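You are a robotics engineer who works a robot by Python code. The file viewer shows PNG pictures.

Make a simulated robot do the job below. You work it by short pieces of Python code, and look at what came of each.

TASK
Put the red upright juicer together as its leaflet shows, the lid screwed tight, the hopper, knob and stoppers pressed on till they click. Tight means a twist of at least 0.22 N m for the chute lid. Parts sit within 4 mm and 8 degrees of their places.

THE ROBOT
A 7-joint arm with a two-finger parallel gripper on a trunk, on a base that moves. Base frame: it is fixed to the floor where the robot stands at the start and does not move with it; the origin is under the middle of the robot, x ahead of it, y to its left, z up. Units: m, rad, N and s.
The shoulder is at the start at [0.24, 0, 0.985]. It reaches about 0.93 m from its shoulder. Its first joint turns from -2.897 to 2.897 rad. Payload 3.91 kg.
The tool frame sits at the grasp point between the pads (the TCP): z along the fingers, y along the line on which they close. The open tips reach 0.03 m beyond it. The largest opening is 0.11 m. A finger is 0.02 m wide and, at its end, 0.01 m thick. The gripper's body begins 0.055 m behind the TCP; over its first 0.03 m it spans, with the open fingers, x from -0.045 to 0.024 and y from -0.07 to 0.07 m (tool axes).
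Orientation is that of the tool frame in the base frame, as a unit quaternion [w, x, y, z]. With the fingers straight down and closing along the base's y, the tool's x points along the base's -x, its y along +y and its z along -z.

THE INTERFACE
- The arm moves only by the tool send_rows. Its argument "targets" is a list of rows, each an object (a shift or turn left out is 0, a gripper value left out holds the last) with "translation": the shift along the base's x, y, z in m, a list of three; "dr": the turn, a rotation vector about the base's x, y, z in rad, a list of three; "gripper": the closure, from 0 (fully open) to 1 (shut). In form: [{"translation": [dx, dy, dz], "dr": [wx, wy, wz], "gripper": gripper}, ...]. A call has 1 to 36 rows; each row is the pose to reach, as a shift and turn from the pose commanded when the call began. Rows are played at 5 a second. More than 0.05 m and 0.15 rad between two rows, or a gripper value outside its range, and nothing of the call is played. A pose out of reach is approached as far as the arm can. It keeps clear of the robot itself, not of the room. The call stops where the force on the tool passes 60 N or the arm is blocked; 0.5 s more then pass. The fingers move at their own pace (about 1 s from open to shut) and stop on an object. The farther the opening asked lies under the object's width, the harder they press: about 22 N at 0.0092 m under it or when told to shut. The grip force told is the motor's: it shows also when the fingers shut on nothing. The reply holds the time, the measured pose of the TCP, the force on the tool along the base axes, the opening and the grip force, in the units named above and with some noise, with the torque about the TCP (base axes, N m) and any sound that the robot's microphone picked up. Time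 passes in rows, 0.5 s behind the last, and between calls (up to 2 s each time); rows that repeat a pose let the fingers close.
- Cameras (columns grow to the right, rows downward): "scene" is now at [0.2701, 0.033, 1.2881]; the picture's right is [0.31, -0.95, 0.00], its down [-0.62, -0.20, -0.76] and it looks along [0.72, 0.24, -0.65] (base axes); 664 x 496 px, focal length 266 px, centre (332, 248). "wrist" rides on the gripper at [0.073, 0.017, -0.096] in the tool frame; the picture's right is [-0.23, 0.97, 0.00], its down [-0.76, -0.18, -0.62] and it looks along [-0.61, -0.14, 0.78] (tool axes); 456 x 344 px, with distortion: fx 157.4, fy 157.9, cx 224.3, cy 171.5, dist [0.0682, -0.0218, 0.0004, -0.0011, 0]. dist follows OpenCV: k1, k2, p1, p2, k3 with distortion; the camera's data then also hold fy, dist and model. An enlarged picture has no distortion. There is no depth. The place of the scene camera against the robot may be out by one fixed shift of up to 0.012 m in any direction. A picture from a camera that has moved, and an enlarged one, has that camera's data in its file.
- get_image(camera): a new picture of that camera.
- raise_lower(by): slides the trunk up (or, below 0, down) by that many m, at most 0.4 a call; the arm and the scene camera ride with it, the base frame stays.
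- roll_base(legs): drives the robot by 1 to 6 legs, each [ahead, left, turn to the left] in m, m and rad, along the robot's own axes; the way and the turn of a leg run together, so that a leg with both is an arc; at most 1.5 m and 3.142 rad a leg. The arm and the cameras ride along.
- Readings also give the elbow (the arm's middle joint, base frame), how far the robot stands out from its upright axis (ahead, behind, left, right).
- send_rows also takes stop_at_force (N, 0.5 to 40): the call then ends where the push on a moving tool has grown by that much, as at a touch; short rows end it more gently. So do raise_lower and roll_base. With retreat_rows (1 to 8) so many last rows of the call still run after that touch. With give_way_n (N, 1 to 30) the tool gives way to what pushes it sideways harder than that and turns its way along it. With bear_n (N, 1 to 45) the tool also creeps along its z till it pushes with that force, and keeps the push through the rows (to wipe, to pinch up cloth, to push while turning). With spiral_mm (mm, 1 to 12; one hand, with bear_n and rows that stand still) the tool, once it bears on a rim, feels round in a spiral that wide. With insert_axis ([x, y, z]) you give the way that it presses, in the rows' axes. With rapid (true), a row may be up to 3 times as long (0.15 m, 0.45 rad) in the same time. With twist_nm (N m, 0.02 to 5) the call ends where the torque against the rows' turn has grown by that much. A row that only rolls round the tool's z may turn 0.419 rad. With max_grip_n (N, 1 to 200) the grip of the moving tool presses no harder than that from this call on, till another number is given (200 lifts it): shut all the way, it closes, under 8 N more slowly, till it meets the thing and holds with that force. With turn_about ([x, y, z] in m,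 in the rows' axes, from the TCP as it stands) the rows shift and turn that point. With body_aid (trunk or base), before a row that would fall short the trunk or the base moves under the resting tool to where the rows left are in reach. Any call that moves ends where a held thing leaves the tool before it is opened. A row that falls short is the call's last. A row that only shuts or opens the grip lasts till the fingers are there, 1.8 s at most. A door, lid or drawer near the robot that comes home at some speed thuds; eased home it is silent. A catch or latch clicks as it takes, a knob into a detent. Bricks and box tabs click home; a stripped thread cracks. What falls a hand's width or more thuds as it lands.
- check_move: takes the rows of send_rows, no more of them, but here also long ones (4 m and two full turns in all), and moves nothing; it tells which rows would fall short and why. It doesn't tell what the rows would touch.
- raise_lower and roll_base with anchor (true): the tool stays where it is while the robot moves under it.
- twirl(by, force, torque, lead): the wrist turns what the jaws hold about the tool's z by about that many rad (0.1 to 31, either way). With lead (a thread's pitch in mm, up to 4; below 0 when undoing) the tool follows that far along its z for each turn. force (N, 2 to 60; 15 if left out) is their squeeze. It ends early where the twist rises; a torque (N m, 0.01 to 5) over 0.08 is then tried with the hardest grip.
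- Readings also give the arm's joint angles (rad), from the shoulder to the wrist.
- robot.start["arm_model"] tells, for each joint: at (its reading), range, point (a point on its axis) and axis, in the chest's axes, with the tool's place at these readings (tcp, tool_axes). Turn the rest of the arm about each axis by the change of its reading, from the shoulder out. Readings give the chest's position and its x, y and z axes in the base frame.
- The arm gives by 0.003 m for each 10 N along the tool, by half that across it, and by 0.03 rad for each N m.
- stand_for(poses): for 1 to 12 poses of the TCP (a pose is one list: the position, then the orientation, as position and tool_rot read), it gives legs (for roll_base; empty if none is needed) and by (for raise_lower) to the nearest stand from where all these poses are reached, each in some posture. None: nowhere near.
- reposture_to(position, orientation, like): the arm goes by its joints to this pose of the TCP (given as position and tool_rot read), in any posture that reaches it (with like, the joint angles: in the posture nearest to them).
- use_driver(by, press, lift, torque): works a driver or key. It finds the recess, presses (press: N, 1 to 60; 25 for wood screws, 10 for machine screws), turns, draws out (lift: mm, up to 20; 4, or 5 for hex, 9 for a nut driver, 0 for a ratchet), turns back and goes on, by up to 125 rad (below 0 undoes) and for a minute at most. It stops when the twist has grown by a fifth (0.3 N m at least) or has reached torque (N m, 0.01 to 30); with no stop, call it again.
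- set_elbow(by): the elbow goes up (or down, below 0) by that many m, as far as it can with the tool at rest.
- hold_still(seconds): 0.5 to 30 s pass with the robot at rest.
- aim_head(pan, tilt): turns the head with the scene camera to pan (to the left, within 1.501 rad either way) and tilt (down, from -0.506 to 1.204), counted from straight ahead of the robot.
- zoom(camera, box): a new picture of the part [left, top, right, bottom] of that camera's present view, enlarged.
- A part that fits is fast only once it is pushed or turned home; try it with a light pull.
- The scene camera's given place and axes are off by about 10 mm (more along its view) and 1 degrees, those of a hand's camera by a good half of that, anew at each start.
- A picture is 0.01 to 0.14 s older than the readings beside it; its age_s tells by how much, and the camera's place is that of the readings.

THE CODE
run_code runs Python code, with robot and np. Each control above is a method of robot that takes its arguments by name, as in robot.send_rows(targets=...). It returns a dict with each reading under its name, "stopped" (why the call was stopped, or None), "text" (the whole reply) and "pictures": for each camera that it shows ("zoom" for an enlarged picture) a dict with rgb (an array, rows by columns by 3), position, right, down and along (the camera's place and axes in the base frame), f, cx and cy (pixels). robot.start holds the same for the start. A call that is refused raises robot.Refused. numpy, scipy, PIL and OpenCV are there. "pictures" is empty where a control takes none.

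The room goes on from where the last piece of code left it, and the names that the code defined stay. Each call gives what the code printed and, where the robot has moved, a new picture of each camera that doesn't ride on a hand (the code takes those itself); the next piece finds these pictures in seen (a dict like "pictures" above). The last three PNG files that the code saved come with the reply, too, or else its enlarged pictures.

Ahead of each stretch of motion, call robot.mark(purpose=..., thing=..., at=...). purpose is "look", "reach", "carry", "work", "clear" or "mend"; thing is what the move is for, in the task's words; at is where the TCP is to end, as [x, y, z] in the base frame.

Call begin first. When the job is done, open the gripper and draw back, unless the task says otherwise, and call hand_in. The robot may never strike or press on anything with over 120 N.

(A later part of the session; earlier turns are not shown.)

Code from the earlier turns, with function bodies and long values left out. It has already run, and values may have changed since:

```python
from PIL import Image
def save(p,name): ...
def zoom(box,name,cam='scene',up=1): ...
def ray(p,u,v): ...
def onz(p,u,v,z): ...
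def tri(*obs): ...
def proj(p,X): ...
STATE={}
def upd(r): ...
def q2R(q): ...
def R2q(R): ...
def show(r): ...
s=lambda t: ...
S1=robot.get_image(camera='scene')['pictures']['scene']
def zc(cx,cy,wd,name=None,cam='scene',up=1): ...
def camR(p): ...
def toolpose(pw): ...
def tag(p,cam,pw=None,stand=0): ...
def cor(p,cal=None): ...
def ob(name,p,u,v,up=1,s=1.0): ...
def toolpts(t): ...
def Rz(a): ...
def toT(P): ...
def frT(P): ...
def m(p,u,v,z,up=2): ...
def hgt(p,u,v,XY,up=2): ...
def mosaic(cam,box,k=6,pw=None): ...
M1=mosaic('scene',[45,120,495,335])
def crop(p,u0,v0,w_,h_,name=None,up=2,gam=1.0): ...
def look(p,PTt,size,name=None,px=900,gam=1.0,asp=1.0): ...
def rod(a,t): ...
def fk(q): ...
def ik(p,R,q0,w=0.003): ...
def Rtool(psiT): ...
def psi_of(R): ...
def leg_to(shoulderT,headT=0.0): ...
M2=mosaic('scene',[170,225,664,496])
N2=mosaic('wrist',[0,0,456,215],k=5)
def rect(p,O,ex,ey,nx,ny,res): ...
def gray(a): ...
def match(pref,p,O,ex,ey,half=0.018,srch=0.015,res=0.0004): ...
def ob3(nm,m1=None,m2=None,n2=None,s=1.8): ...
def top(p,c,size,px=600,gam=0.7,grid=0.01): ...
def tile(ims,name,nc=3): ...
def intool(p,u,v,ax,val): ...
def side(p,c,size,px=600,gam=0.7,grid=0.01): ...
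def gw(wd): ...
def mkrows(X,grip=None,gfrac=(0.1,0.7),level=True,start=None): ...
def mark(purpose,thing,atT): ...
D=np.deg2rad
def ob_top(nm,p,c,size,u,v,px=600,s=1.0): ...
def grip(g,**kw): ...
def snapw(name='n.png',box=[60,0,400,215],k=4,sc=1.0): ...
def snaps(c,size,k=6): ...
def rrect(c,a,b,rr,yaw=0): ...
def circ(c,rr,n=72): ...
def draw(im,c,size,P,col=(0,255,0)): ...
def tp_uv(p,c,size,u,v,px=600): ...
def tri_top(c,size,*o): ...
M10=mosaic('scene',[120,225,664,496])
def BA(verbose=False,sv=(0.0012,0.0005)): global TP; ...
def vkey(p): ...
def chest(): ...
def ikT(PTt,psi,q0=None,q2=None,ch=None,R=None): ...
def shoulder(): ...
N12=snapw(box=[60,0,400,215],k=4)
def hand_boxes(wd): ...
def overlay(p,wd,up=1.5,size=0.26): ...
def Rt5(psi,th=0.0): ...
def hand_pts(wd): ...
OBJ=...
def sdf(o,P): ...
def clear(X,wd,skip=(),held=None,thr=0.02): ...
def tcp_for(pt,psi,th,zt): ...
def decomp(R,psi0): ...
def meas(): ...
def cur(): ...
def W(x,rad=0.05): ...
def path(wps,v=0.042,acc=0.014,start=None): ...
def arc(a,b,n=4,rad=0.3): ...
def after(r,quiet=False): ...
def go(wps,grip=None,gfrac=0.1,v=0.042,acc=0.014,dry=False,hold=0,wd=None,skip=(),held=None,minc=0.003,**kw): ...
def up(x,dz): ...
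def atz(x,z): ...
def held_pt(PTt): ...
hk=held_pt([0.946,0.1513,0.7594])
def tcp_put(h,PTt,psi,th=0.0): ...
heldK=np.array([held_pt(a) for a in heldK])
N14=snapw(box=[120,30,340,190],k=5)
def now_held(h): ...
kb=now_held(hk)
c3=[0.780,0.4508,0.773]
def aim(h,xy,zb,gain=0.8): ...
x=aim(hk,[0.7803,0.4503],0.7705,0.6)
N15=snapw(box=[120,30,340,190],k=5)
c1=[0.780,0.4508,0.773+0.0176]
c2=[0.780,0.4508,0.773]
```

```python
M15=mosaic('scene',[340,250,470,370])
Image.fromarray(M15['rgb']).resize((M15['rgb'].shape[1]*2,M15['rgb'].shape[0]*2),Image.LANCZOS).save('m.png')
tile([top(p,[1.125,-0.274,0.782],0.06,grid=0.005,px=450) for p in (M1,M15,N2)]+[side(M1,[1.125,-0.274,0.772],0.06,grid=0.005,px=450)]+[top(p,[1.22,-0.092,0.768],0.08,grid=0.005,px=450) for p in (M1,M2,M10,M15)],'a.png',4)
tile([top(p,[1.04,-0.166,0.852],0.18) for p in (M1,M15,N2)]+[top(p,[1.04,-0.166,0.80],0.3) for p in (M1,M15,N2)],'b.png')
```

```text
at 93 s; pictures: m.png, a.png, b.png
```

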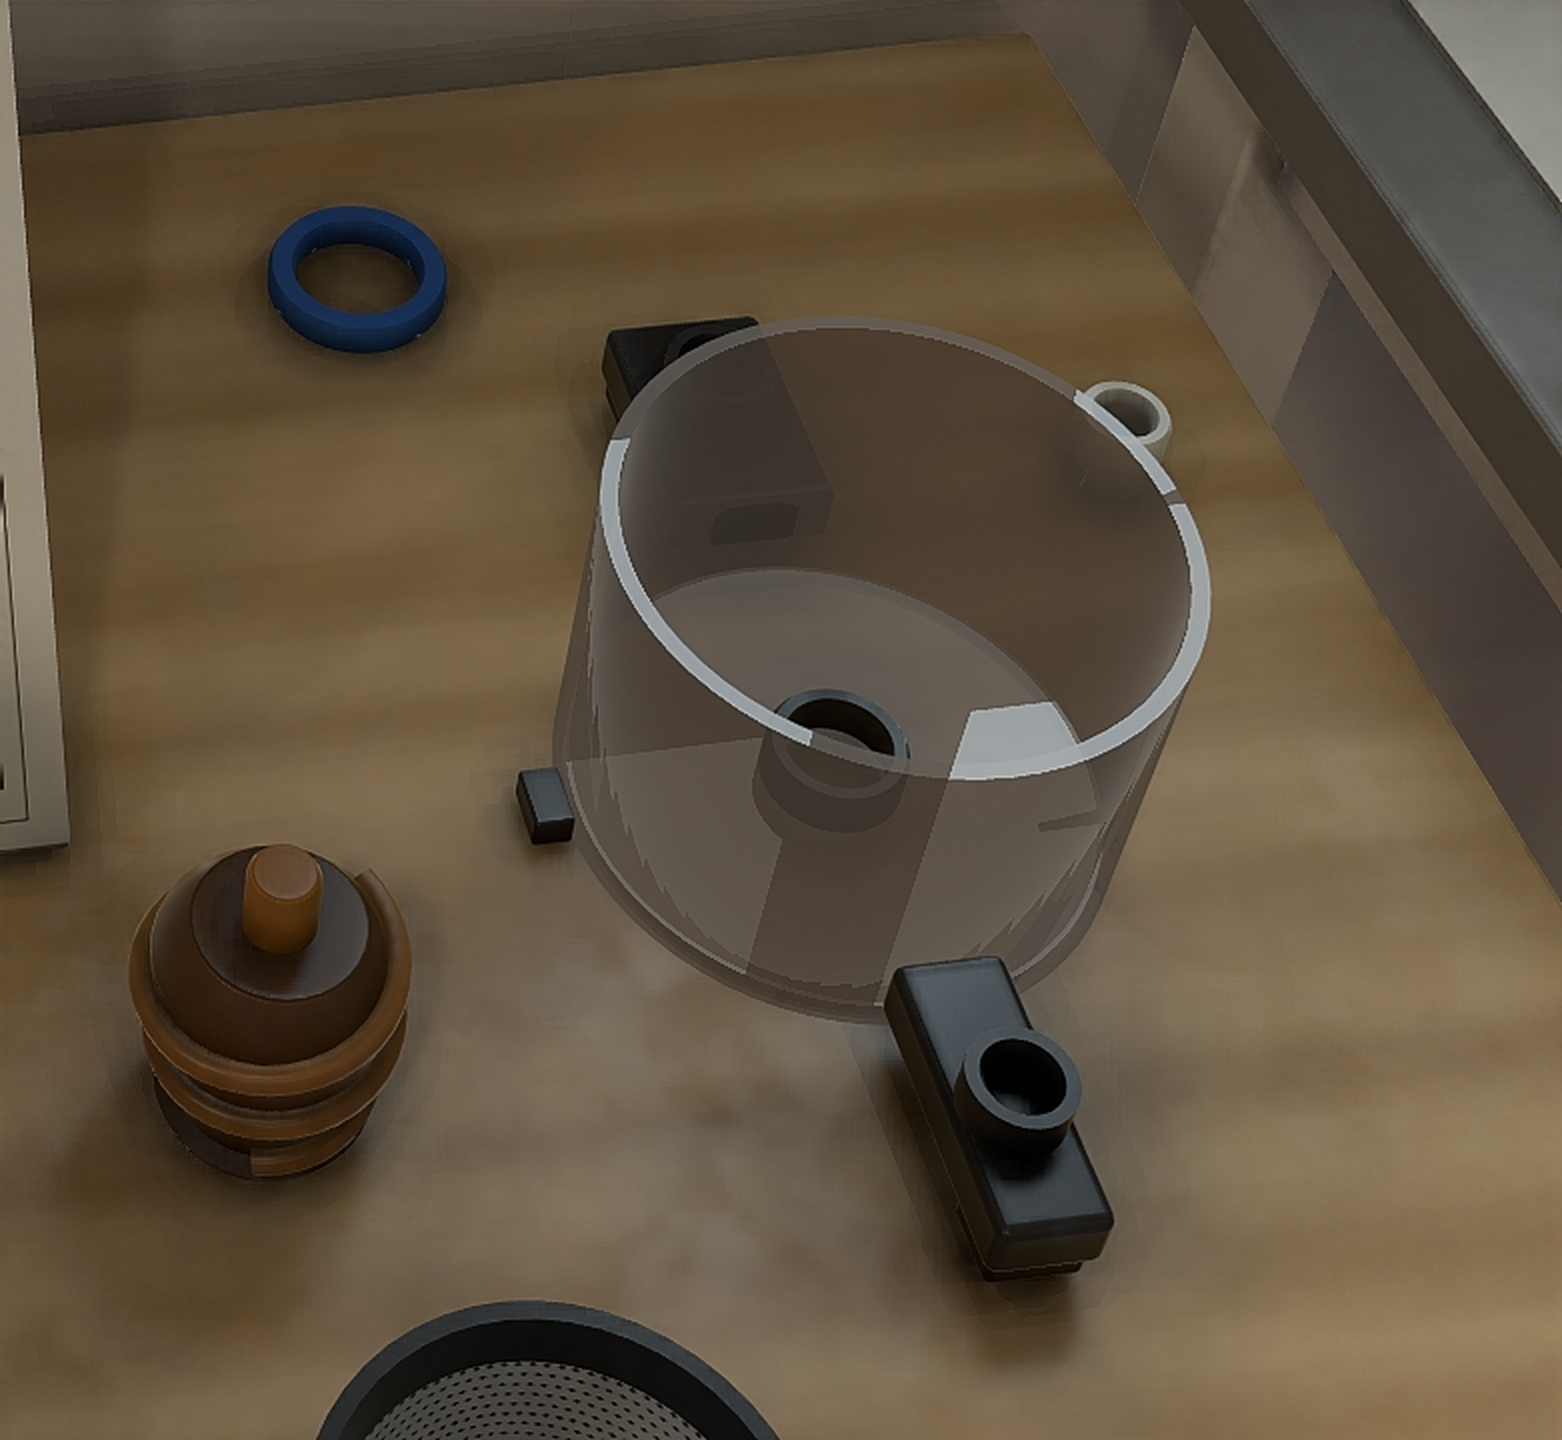

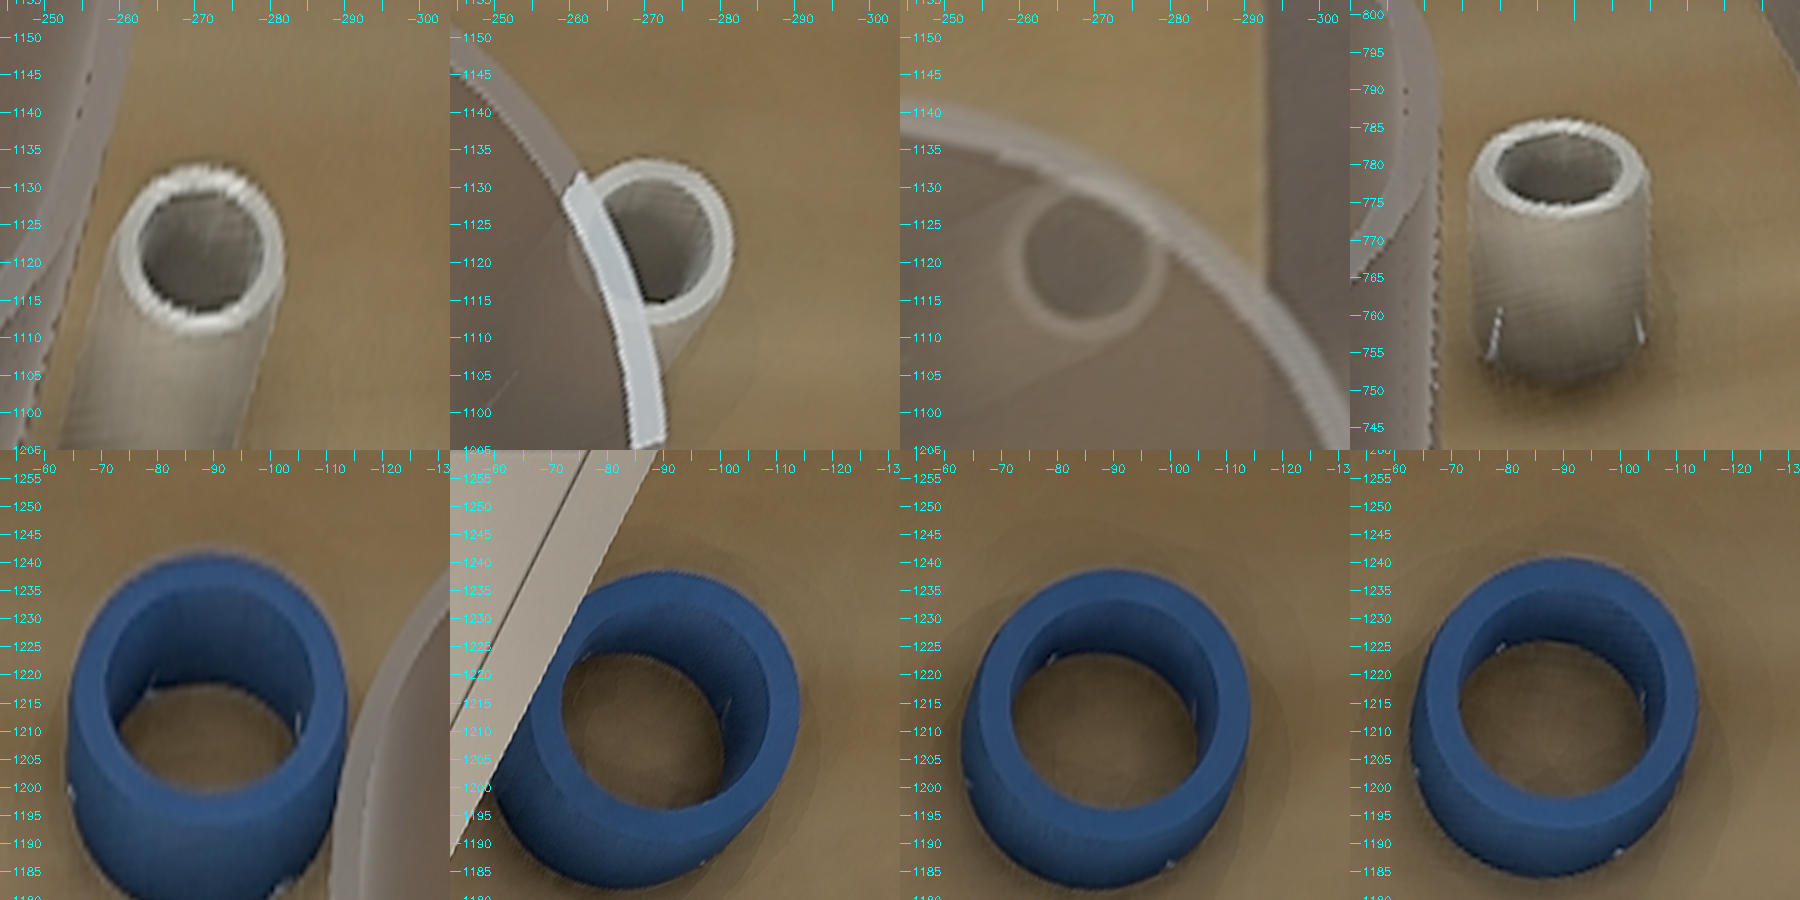

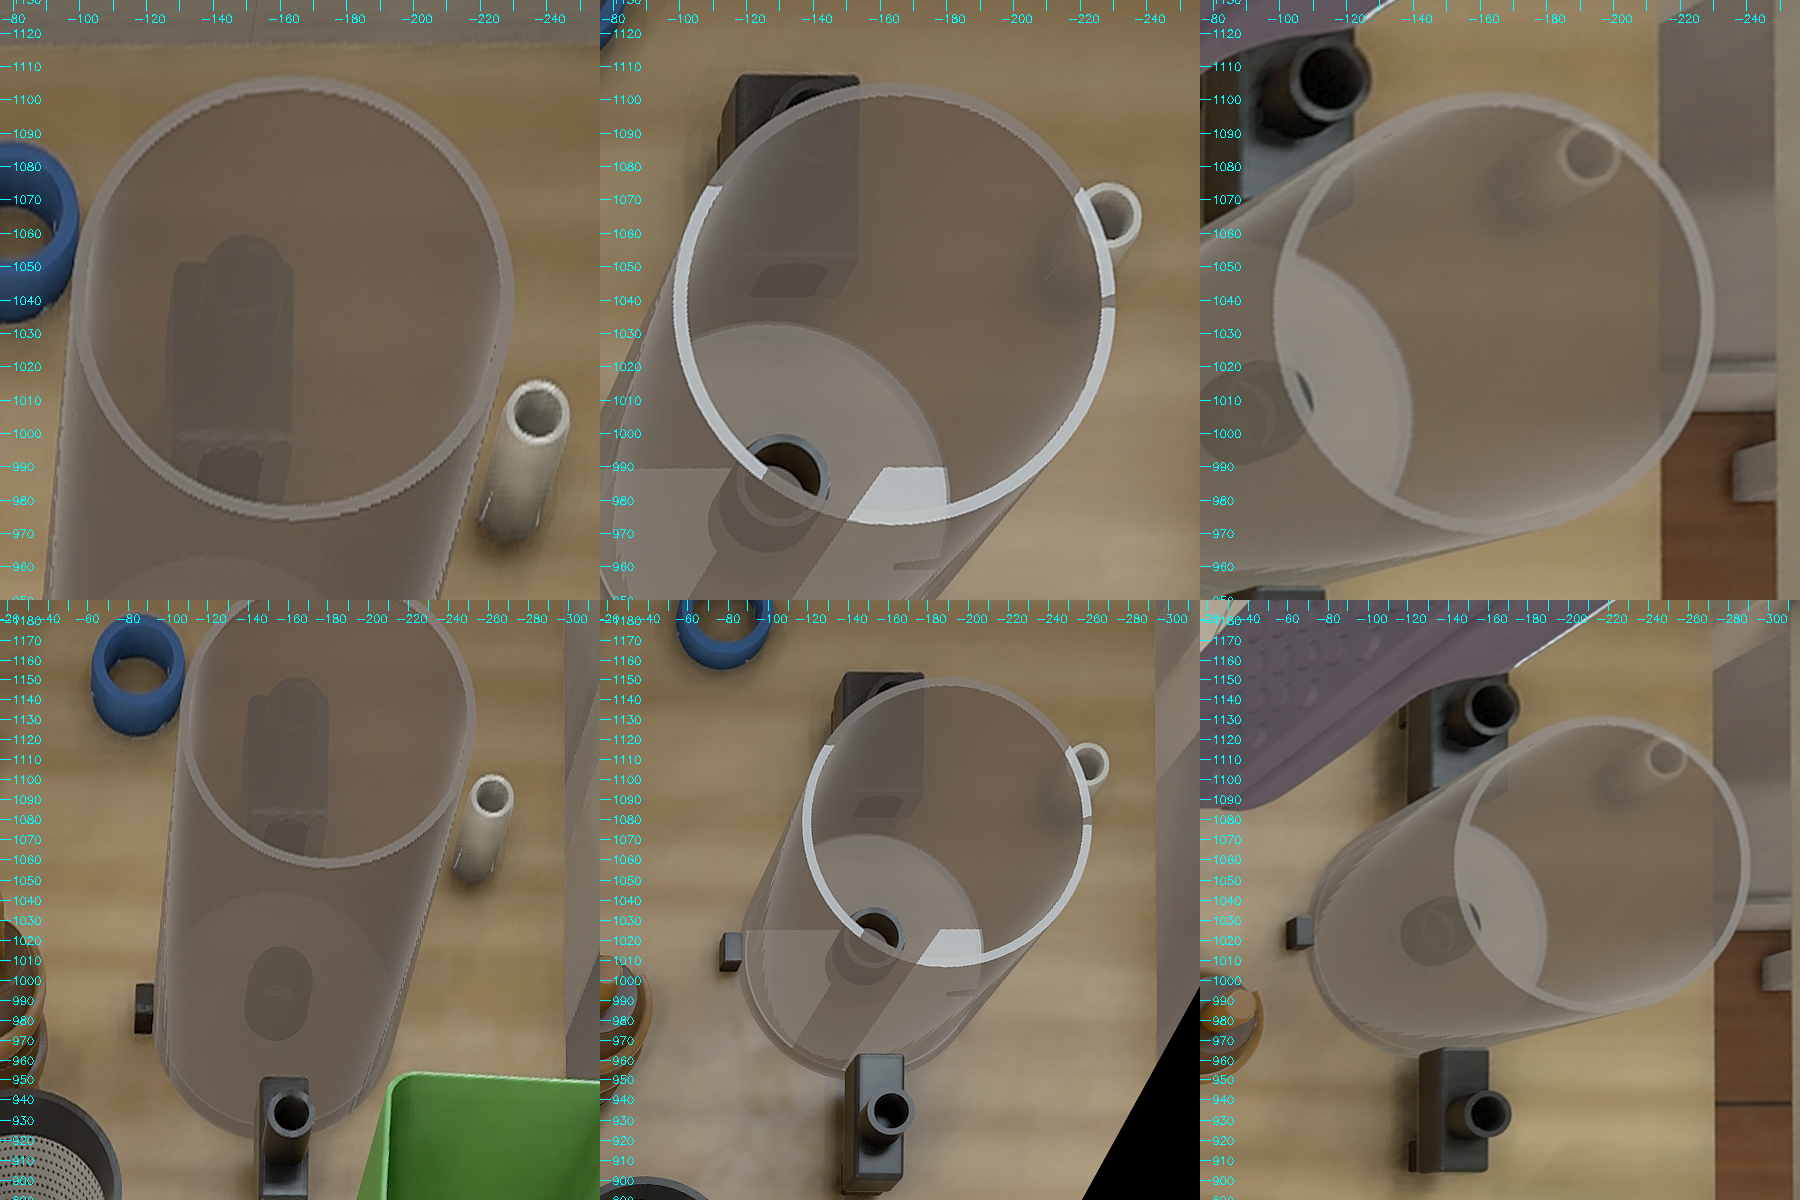

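```python
print(m(S1,474,203,0.837,1),m(S1,620,210,0.837,1))
OBJ['knob']=('cyl',0.7805,0.4503,0.014,0.773,0.791)
OBJ['bowl']=('cyl',1.037,-0.163,0.066,0.7594,0.855); OBJ['spouts']=('box',1.037,-0.163,0.13,0.02,0.7594,0.81,0)
OBJ['leaf2']=('box',1.12,-0.62,0.12,0.23,0.837,1.10,0)
gC=np.array([1.123,-0.271,0.795,D(-90),0])
mark('clear','knob',up(STATE['cmd'],0.15))
grip(gw(0.04))
mark('reach','coupling',gC)
x0=cur()
go([W(atz(x0,0.99),0.07),W([0.86,0.26,1.01,D(-30),D(12)],0.2),W(atz(gC,0.98),0.1),W(atz(gC,0.85))],v=0.046,skip=('knob','plate'))
N16=snapw(box=[20,0,400,215],k=4)
tile([top(N16,[1.123,-0.271,0.781],0.05,grid=0.005),side(N16,[1.123,-0.271,0.771],0.06,grid=0.005)],'a.png')
```

```text
[ 1.0827 -0.3877  0.837 ] [ 1.0827 -0.8201  0.837 ]
t 93.7 tcp [0.7731 0.4517 0.8076] rd [0.7726 0.452  0.8079] psi,th,roll -11.91 19.71 0.14 F [ 0.1 -0.2 -0.7] T [ 0.01 -0.02  0.01] w 0.0402 ff 0.0
   q [-0.644, 1.676, -1.925, 2.133, -1.871, 1.499, -0.574] elbow [0.9053 0.1934 1.1317] trunk 0.063
   >> mean force: [0.06, 0.14, -0.21]
27 rows; clear {'name': (15.6, 'finger', 1), 'motor2': (18.8, 'body', 0)} 
t 99.4 tcp [ 1.1243 -0.2736  0.8485] rd [ 1.123  -0.2731  0.8507] psi,th,roll -89.73 0.05 0.06 F [-0.1 -0.2  0. ] T [-0.02  0.01 -0.01] w 0.0402 ff 0.0
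   q [0.588, 1.513, -1.618, 0.93, -1.59, 1.499, -1.688] elbow [ 0.7706 -0.1982  1.0794] trunk 0.063
   cmd [ 1.123  -0.271   0.85   -1.5708  0.    ]
at 99 s; pictures: scene, n.png, a.png
```

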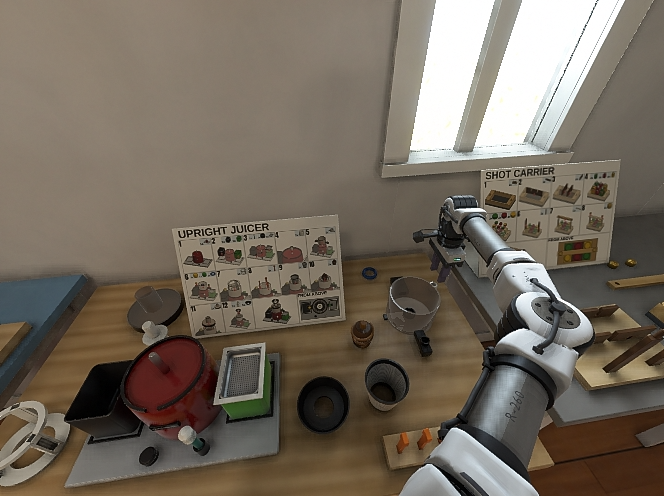

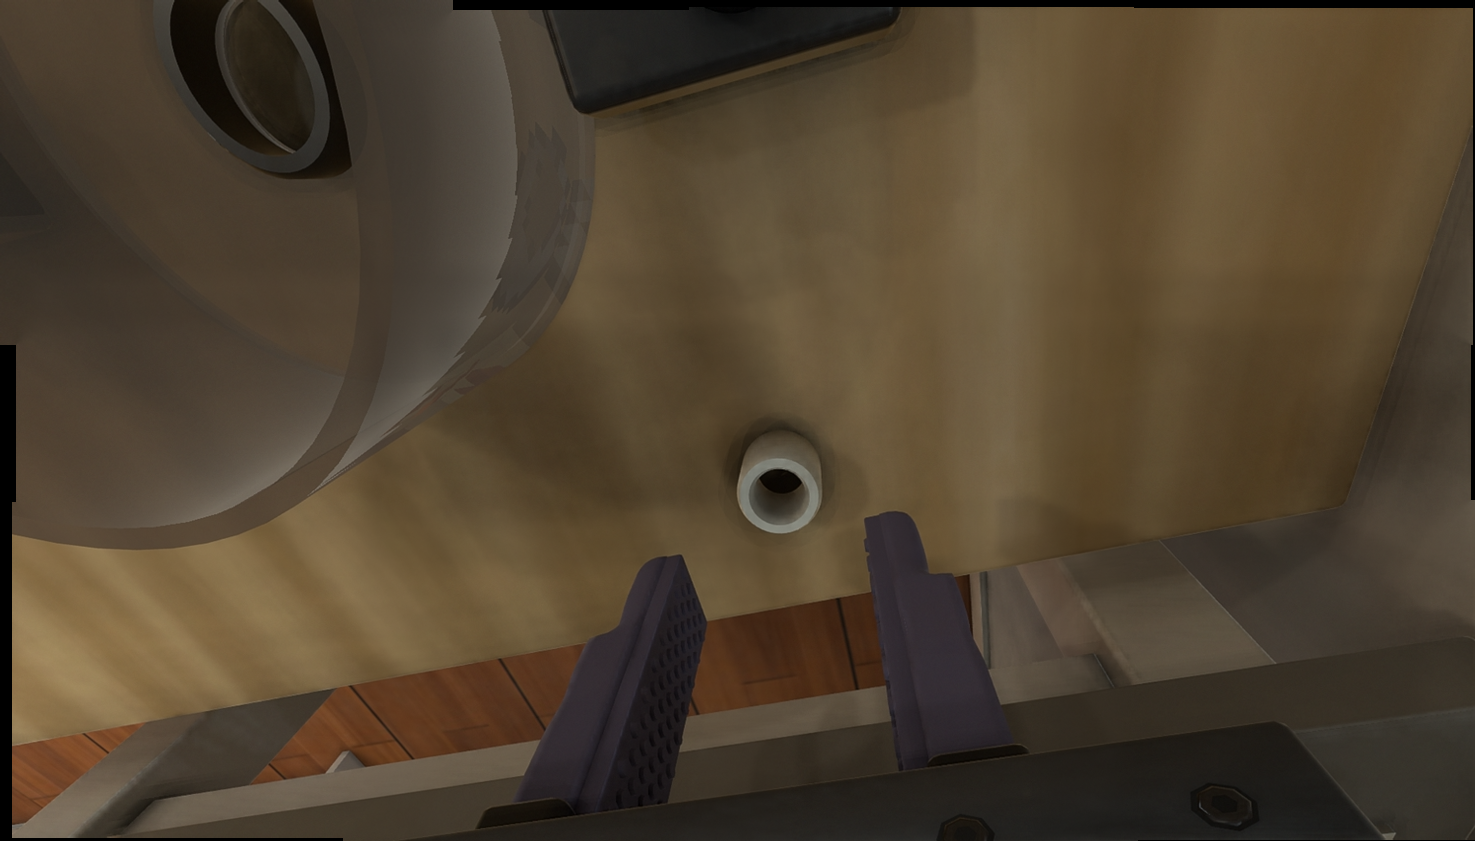

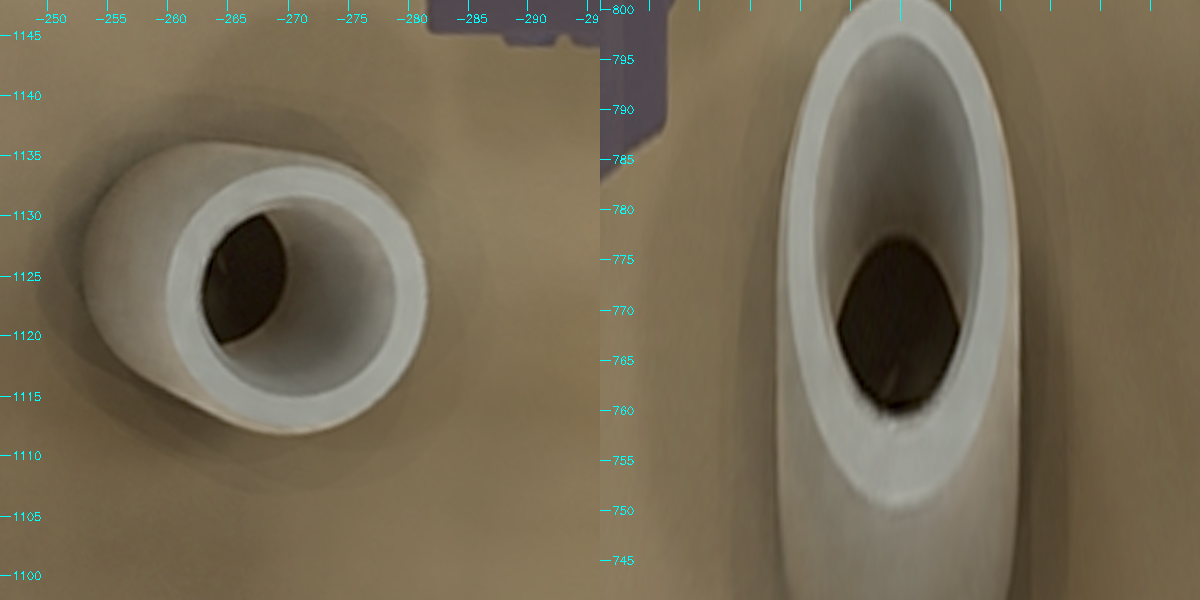

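```python
go([W([1.1228,-0.2703,0.796,D(-90),0])],v=0.014,acc=0.006,minc=0.002,stop_at_force=6)
grip(1.0)
assert 0.018<STATE['r']['width']<0.027
hc=held_pt([1.1232,-0.2707,0.7594]); print(hc); hc[1]=0.0003
AX=np.array([0.8795,0.400])
pC=tcp_put(hc,[*AX,0.972],D(-20)); print(pC)
heldC=np.vstack([circ(hc+[0,0,-z],0.012,16) for z in(0,0.02)])
mark('carry','coupling',up(pC,-0.0625))
go([W(atz(cur(),1.0),0.1),W(up(pC,0.05),0.04),W(up(pC,0.008))],held=heldC,skip=('table',),v=0.044); print(now_held(hc))
N17=snapw(box=[120,30,340,190],k=5); M17=snaps([*AX,0.97],0.08)
def rel(N,h,c,size,rads,px=600,gam=0.7):
    """top views at given heights with circles: rads = [(z,centre xy,[radii])]"""
    out=[]
    for z,xy,rs in rads:
        cc=[c[0],c[1],z]; im=top(N,cc,size,px=px,grid=0.005 if size<0.1 else 0.01,gam=gam)
        for rr in rs: draw(im,cc,size,circ([xy[0],xy[1],0],rr))
        out.append(im)
    return out
b_=now_held(hc)
tile(rel(N17,hc,AX,0.05,[(b_[2]+0.0215,b_,[0.008,0.011]),(0.9095,AX,[0.0068])])+[side(N17,[*AX,0.96],0.12),side(M17,[*AX,0.96],0.12)],'a.png',2)
```

```text
7 rows; clear {'table': (6.6, 'finger', 6)} 
t 102.2 tcp [ 1.1232 -0.2714  0.7943] rd [ 1.1231 -0.2708  0.7957] psi,th,roll -89.74 0.12 -0.10 F [ 1.5 -0.3 -0.4] T [ 0.    0.02 -0.01] w 0.0402 ff 0.0
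   q [0.569, 1.44, -1.655, 0.89, -1.621, 1.424, -1.703] elbow [ 0.7739 -0.1894  1.0532] trunk 0.063
   cmd [ 1.1228 -0.2703  0.796  -1.5708  0.    ]
t 103.0 tcp [ 1.1232 -0.2714  0.7942] rd [ 1.1232 -0.2708  0.7956] psi,th,roll -89.74 0.13 -0.11 F [-0.6 -0.2 -0.1] T [0.01 0.02 0.  ] w 0.023 ff 22.0
   q [0.569, 1.44, -1.655, 0.89, -1.623, 1.424, -1.703] elbow [ 0.7739 -0.1894  1.0532] trunk 0.063
   >> mean force: [-0.21, -0.17, 0.0]
[0.0008 0.     0.0348]
[ 0.8801  0.3994  1.0068 -0.3491  0.    ]
25 rows; clear {'shaft': (9.4, 'held', 24)} 
t 108.5 tcp [0.8814 0.3988 1.0139] rd [0.8817 0.4011 1.015 ] psi,th,roll -19.85 -0.19 0.07 F [ 1.  -0.5  0.1] T [ 0.02 -0.   -0.01] w 0.023 ff 22.4
   q [-0.192, 1.836, -1.44, 1.969, -1.274, 1.585, -1.072] elbow [0.9054 0.0389 1.2039] trunk 0.063
   cmd [ 0.8801  0.3994  1.0148 -0.3491  0.    ]
[0.8807 0.3995 0.9792]
at 108 s; pictures: scene, n.png, a.png
```

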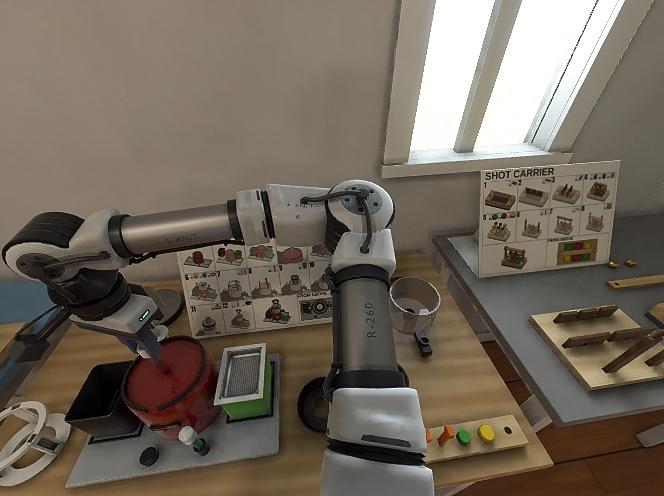

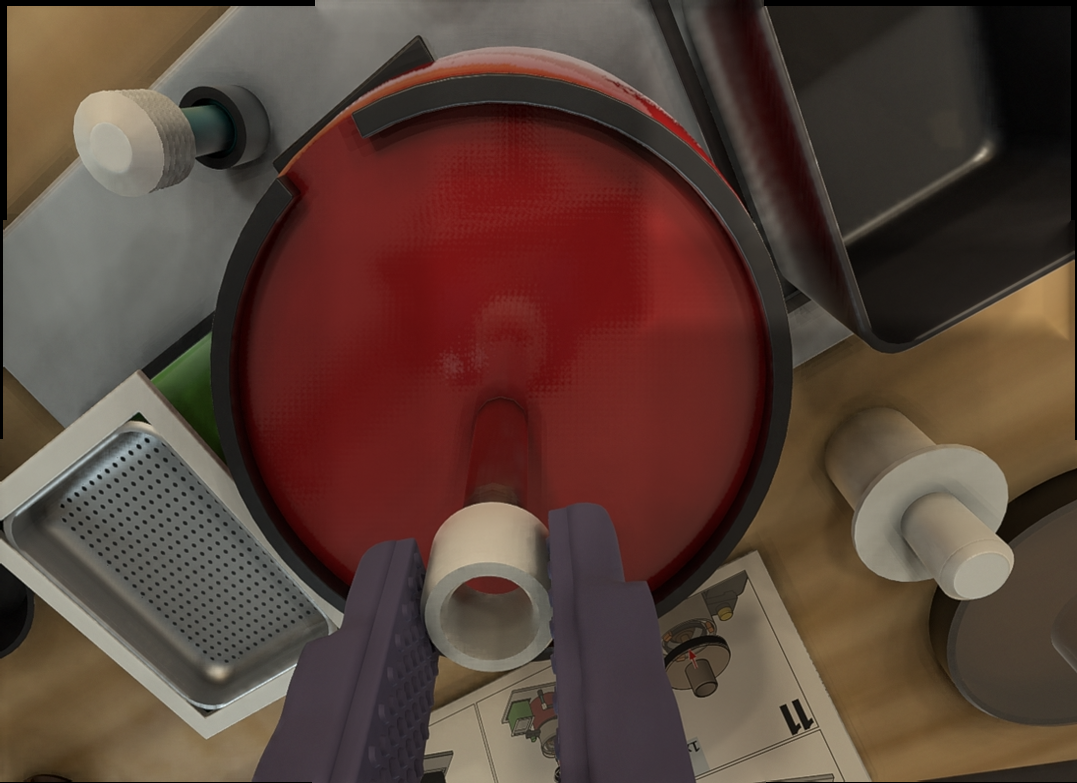

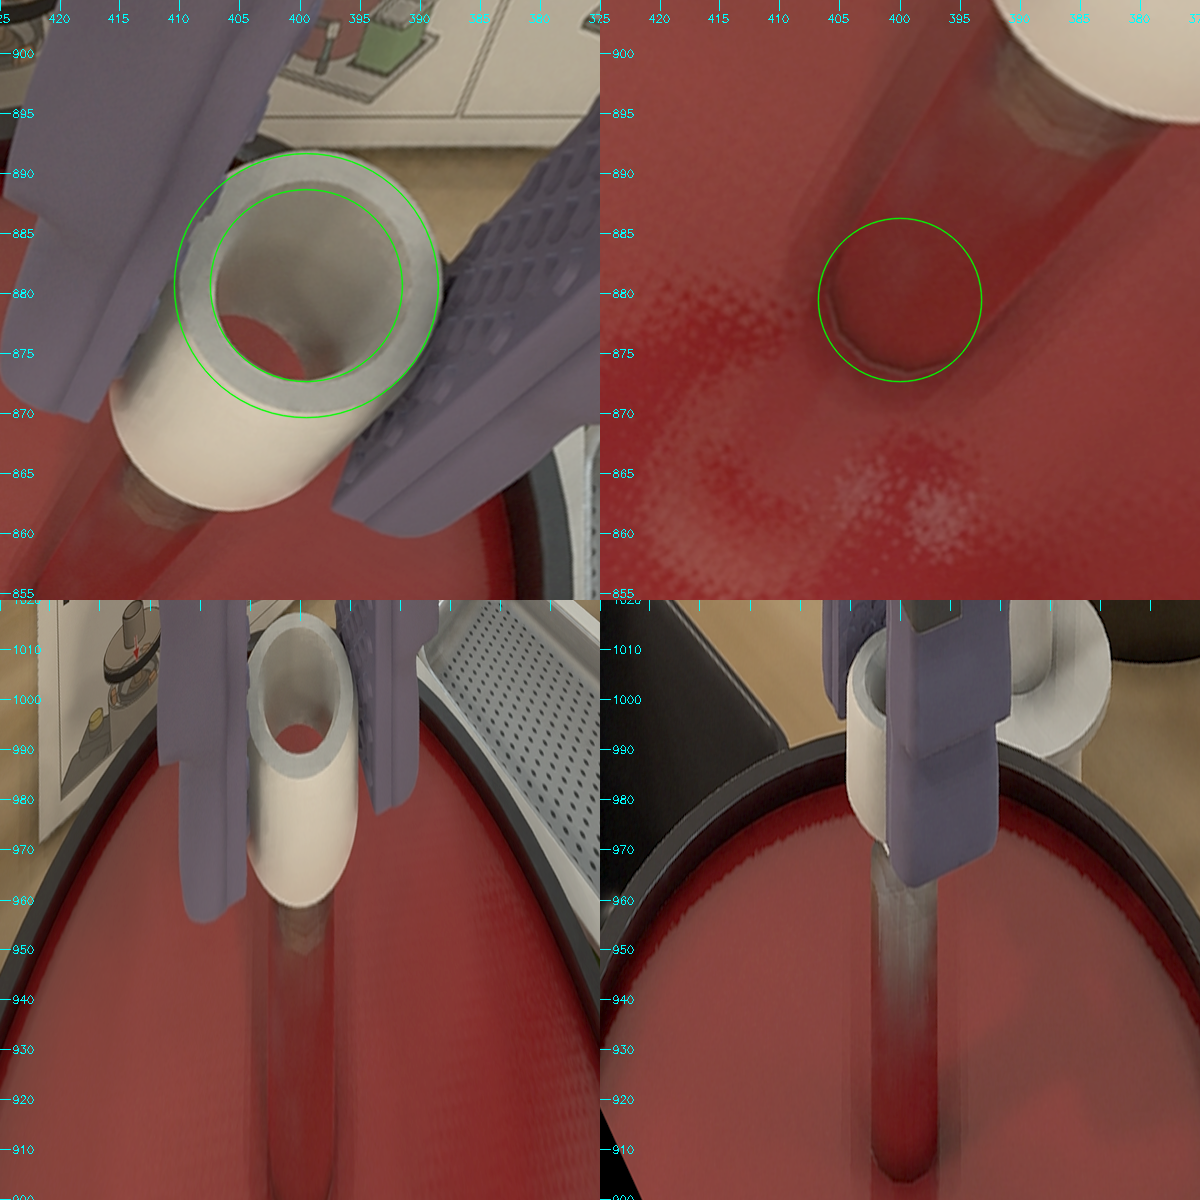

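```python
x=cur(); x[0]-=0.0007
go([W(up(x,-0.004),0.002),W(atz(x,0.938))],v=0.005,acc=0.002,skip=('shaft','motor2'),stop_at_force=3); print(now_held(hc))
```

```text
19 rows; clear {} 
t 110.1 tcp [0.8804 0.3989 1.001 ] rd [0.8802 0.3986 1.0004] psi,th,roll -19.97 -0.20 0.24 F [-0.2  2.2  0.3] T [ 0.05 -0.03  0.01] w 0.023 ff 21.9
   q [-0.188, 1.82, -1.463, 1.988, -1.299, 1.562, -1.063] elbow [0.9057 0.0367 1.1968] trunk 0.061
   >> stopped in row 6: the force on the tool changed by as much as was asked; the commanded pose now lies on the row's line, as far along as the tool got
   cmd [ 0.8794  0.3994  1.001  -0.3491  0.    ]
[0.8797 0.3996 0.9662]
at 110 s; pictures: scene
```

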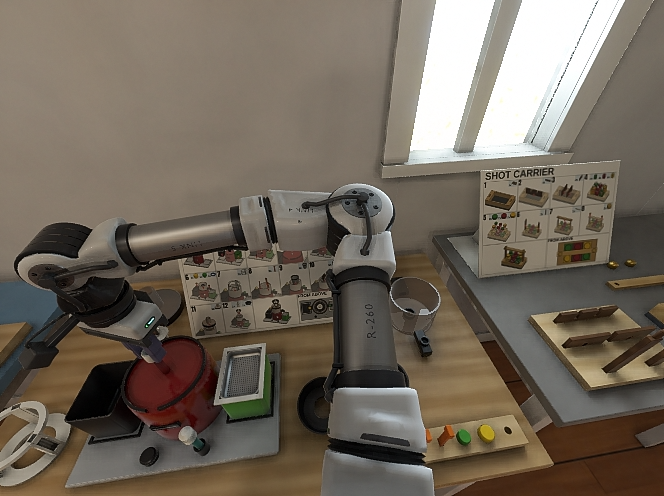

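```python
x=cur(); x[1]+=0.0006
go([W(up(x,-0.002),0.002),W(atz(x,0.938))],v=0.005,acc=0.002,skip=('shaft','motor2'),stop_at_force=5); print(now_held(hc))
```

```text
16 rows; clear {} 
t 113.5 tcp [0.8806 0.3987 0.9444] rd [0.8794 0.3994 0.9449] psi,th,roll -19.95 -0.13 0.08 F [0.1 0.1 1.3] T [-0.02 -0.04  0.02] w 0.023 ff 22.3
   q [-0.199, 1.756, -1.569, 2.018, -1.401, 1.491, -1.044] elbow [0.9093 0.0403 1.1751] trunk 0.061
   >> stopped in row 15: the force on the tool changed by as much as was asked; the commanded pose now lies on the row's line, as far along as the tool got
   cmd [ 0.8794  0.4     0.9444 -0.3491  0.    ]
[0.8799 0.3993 0.9096]
at 114 s; pictures: scene
```

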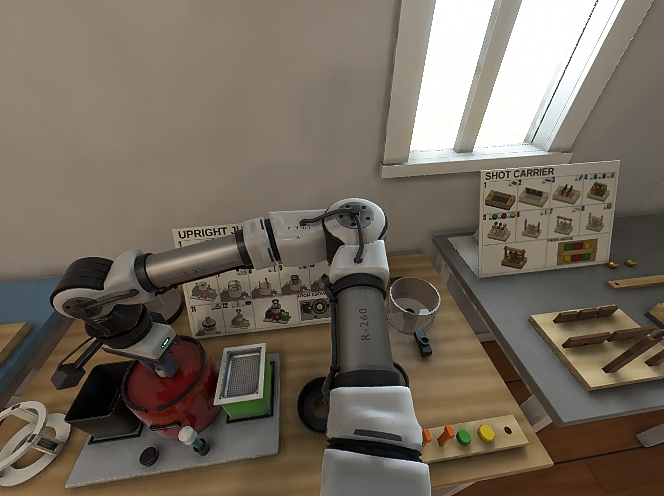

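```python
cB=np.array([1.037,-0.163]); aW=D(-1.0)
gW=np.array([cB[0]+0.0635*np.cos(aW),cB[1]+0.0635*np.sin(aW),0.842,aW-np.pi/2,0])
mark('clear','coupling',atz(cur(),1.03))
grip(gw(0.034))
mark('reach','juicing bowl',gW)
go([W(atz(cur(),1.045),0.05),W(atz(gW,1.02),0.1),W(atz(gW,0.93))],v=0.046,skip=('shaft','motor2'))
N18=snapw(box=[0,0,400,215],k=4); M18=snaps([1.037,-0.163,0.80],0.28)
tile([top(p,[*cB,0.854],0.16) for p in (N18,M18)]+[top(N18,[1.037,-0.095,0.768],0.06,grid=0.005)]+[top(p,[0.9335,-0.16,0.80],0.07,grid=0.005,gam=0.5) for p in (N18,M18)]+[top(N18,[1.136,-0.163,0.80],0.07,grid=0.005,gam=0.5)],'a.png')
```

```text
t 114.3 tcp [0.881  0.399  0.9452] rd [0.8817 0.399  0.9448] psi,th,roll -19.85 -0.22 0.11 F [-0.  -0.7  0.5] T [0.02 0.06 0.03] w 0.0336 ff 0.0
   q [-0.197, 1.756, -1.569, 2.014, -1.401, 1.491, -1.045] elbow [0.9093 0.0403 1.1751] trunk 0.061
   >> mean force: [-0.01, 0.08, 0.33]
20 rows; clear {} 
t 118.6 tcp [ 1.1019 -0.1656  0.9303] rd [ 1.1019 -0.1634  0.9302] psi,th,roll -90.77 0.11 -0.10 F [-0.2 -0.3  0.6] T [-0.01 -0.01  0.02] w 0.0336 ff 0.1
   q [0.674, 1.646, -1.587, 1.368, -1.496, 1.574, -1.323] elbow [ 0.7446 -0.214   1.1353] trunk 0.061
   cmd [ 1.1005 -0.1641  0.93   -1.5882  0.    ]
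at 119 s; pictures: scene, n.png, a.png
```

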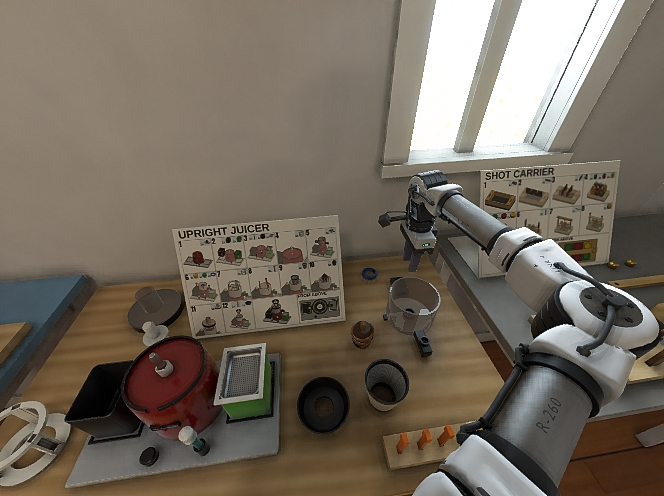

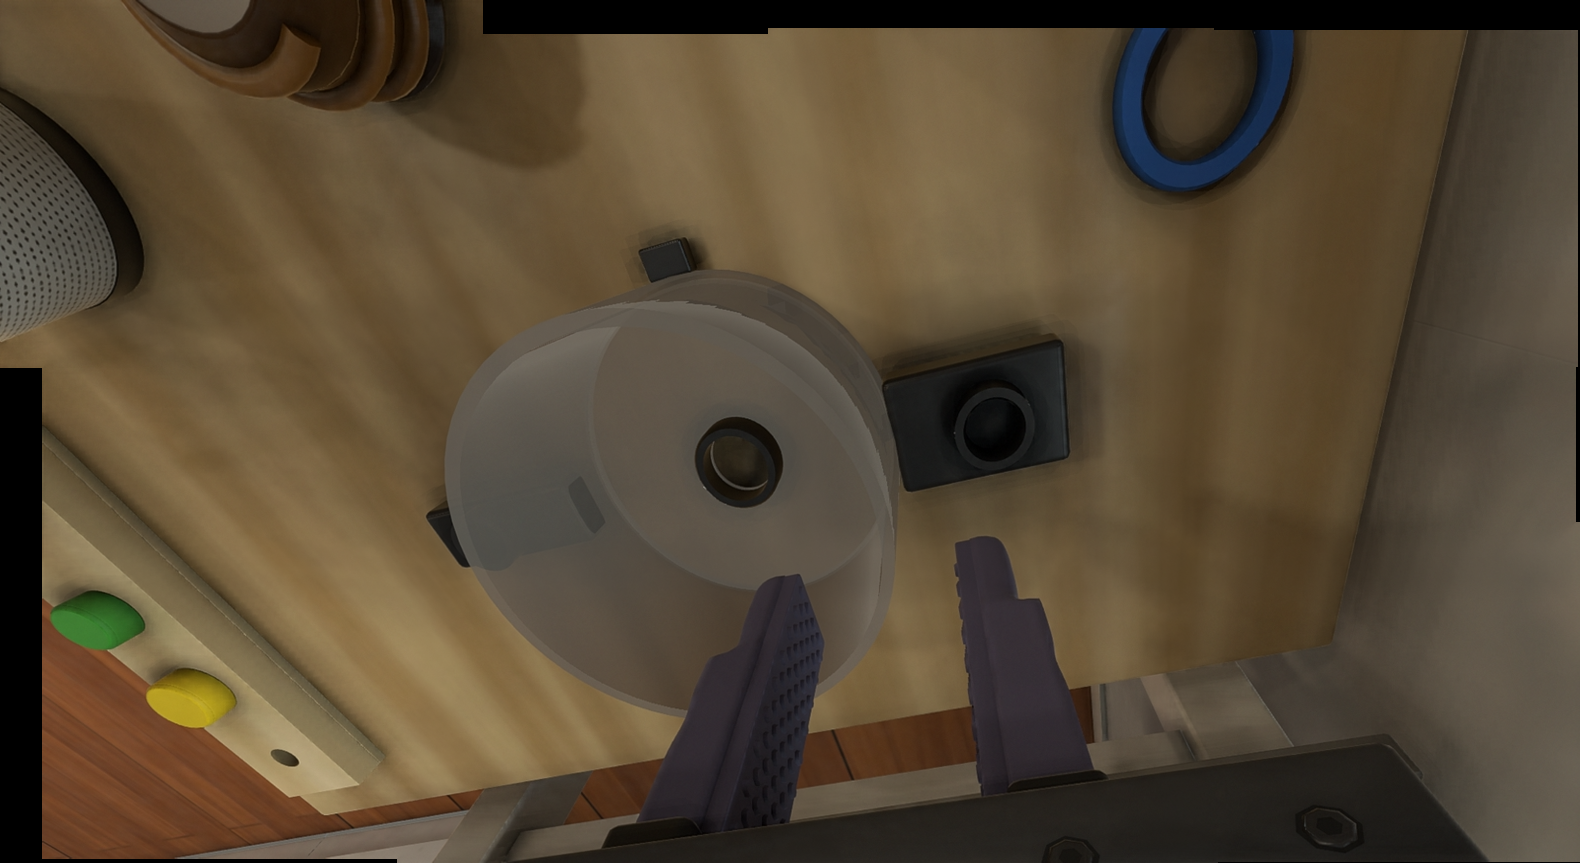

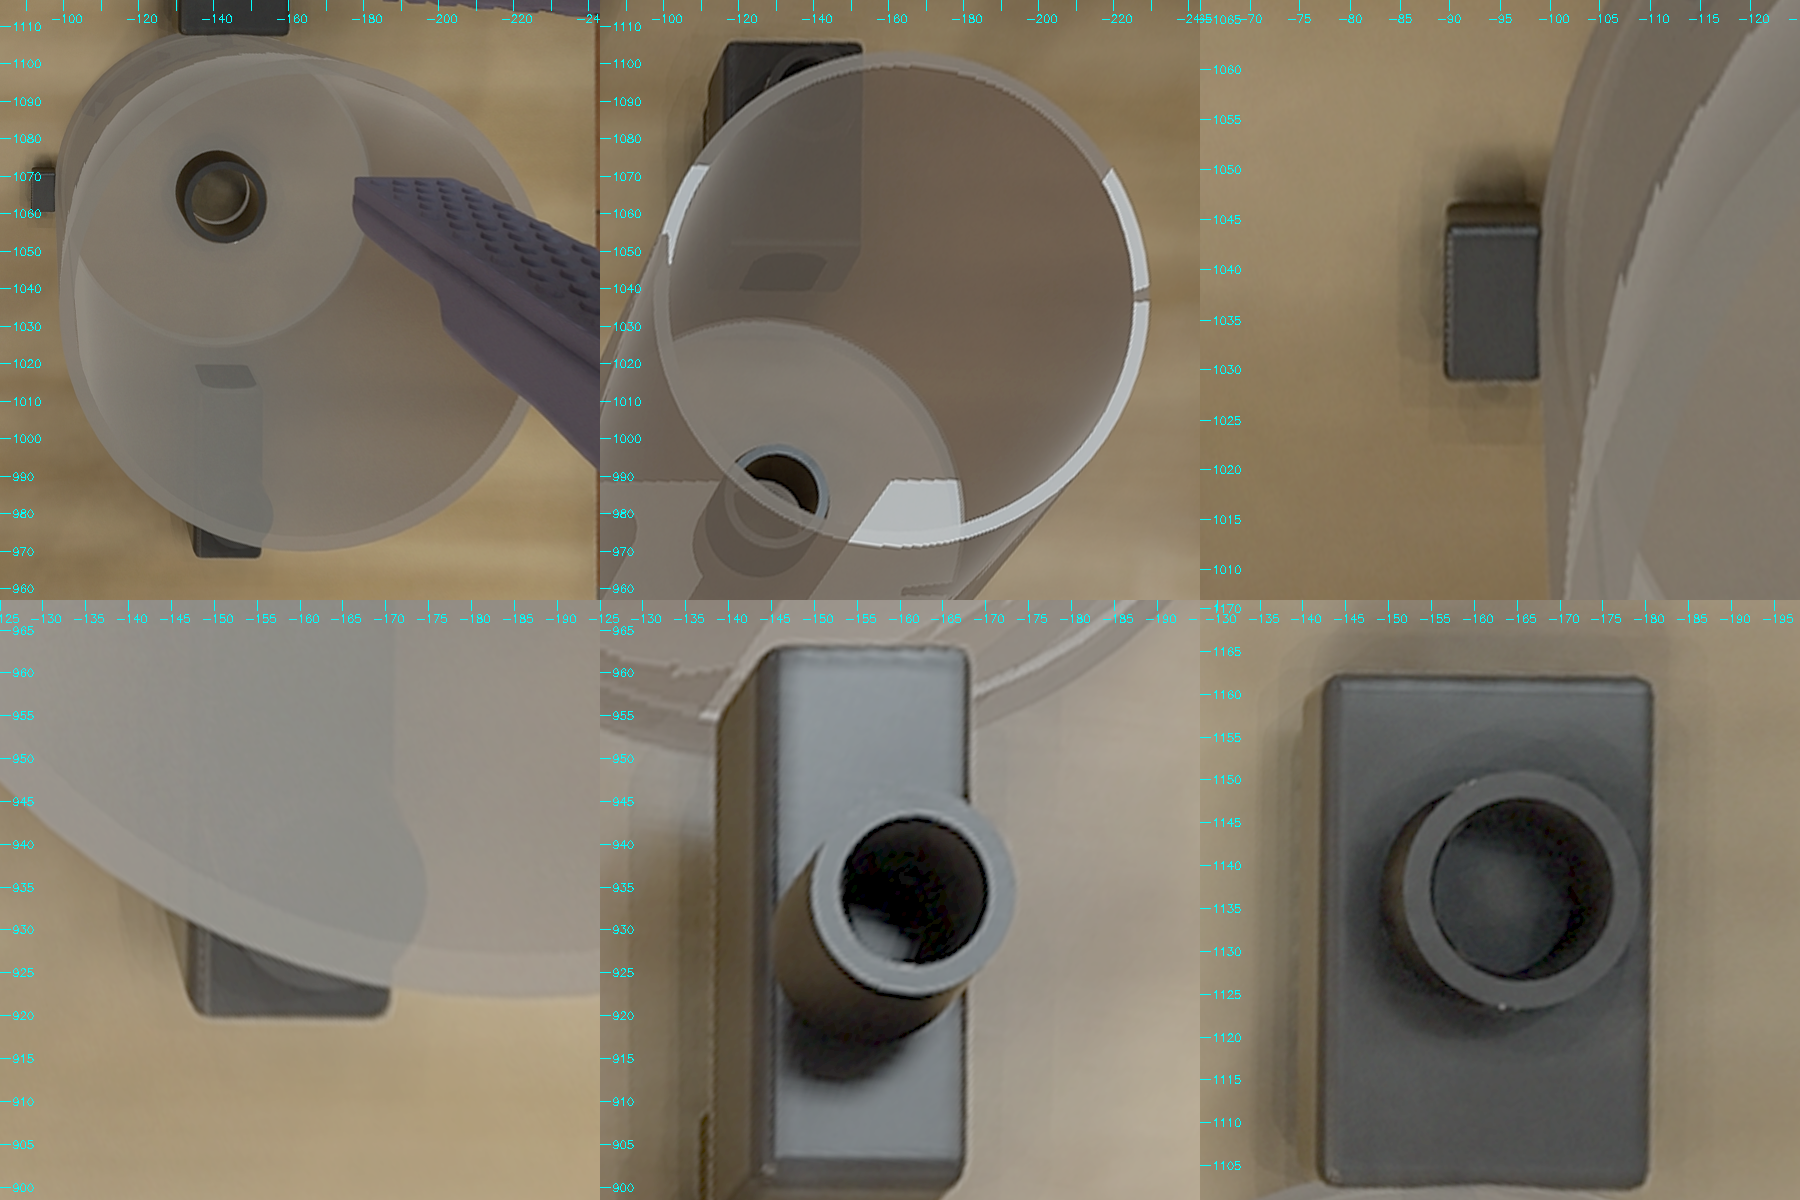

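```python
go([W([1.0995,-0.1638,0.843,D(-90.6),0])],v=0.02,acc=0.008,skip=('bowl',),minc=0.001,stop_at_force=8)
grip(1.0)
assert 0.002<STATE['r']['width']<0.008
hb=held_pt([1.0365,-0.1643,0.7594]); print(hb)
hb[:2]=[0.0,-0.0637]
del OBJ['bowl'],OBJ['spouts']
heldB=np.vstack([circ(hb+[0,0,-z],0.0655,32) for z in(0,0.05,0.094)]+[hb+np.array([[x,y,-z] for x in(-0.02,0.02) for y in(0.125,0.09,-0.09,-0.13) for z in(0.003,0.04)])])
pB=tcp_put(hb,[*AX,0.9095],D(0)); print(pB)
mark('carry','juicing bowl',pB)
go([W(atz(cur(),1.075),0.1),W(atz(pB,1.095),0.04),W(atz(pB,1.07))],held=heldB,skip=('table',),v=0.04,acc=0.011,minc=0.005); print(now_held(hb))
N19=snapw(box=[0,0,400,215],k=4); M19=snaps([*AX,1.0],0.3)
Image.fromarray(M19['rgb']).save('m.png')
```

```text
7 rows; clear {'spouts': (3.0, 'finger', 6)} 
t 122.7 tcp [ 1.1008 -0.166   0.8446] rd [ 1.1015 -0.1637  0.8452] psi,th,roll -90.74 0.18 -0.10 F [-0.5 -0.1  0. ] T [-0.01 -0.02 -0.02] w 0.0336 ff 0.1
   q [0.672, 1.539, -1.679, 1.367, -1.583, 1.461, -1.319] elbow [ 0.7475 -0.2112  1.0915] trunk 0.061
   cmd [ 1.0995 -0.1638  0.843  -1.5813  0.    ]
t 123.7 tcp [ 1.1005 -0.166   0.8445] rd [ 1.1013 -0.1638  0.8451] psi,th,roll -90.75 0.19 0.01 F [-1.7 -0.   0.8] T [-0.01 -0.14 -0.04] w 0.0044 ff 21.8
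   q [0.674, 1.538, -1.679, 1.37, -1.585, 1.459, -1.318] elbow [ 0.7431 -0.2162  1.09  ] trunk 0.061
   >> mean force: [-0.3, -0.14, -0.23]
[ 0.0012 -0.0641  0.0851]
[0.8795 0.4637 0.9946 0.     0.    ]
26 rows; clear {} 
t 129.2 tcp [0.8812 0.4619 1.0711] rd [0.8812 0.462  1.0709] psi,th,roll -0.08 -0.20 0.30 F [ 0.9  0.2 -4.7] T [ 0.14 -0.01 -0.01] w 0.0044 ff 22.3
   q [-0.377, 1.904, -1.401, 1.749, -1.21, 1.665, -1.426] elbow [0.9019 0.1014 1.2284] trunk 0.061
   cmd [0.8795 0.4637 1.07   0.     0.    ]
[0.8808 0.3986 0.9856]
at 129 s; pictures: scene, n.png, m.png
```

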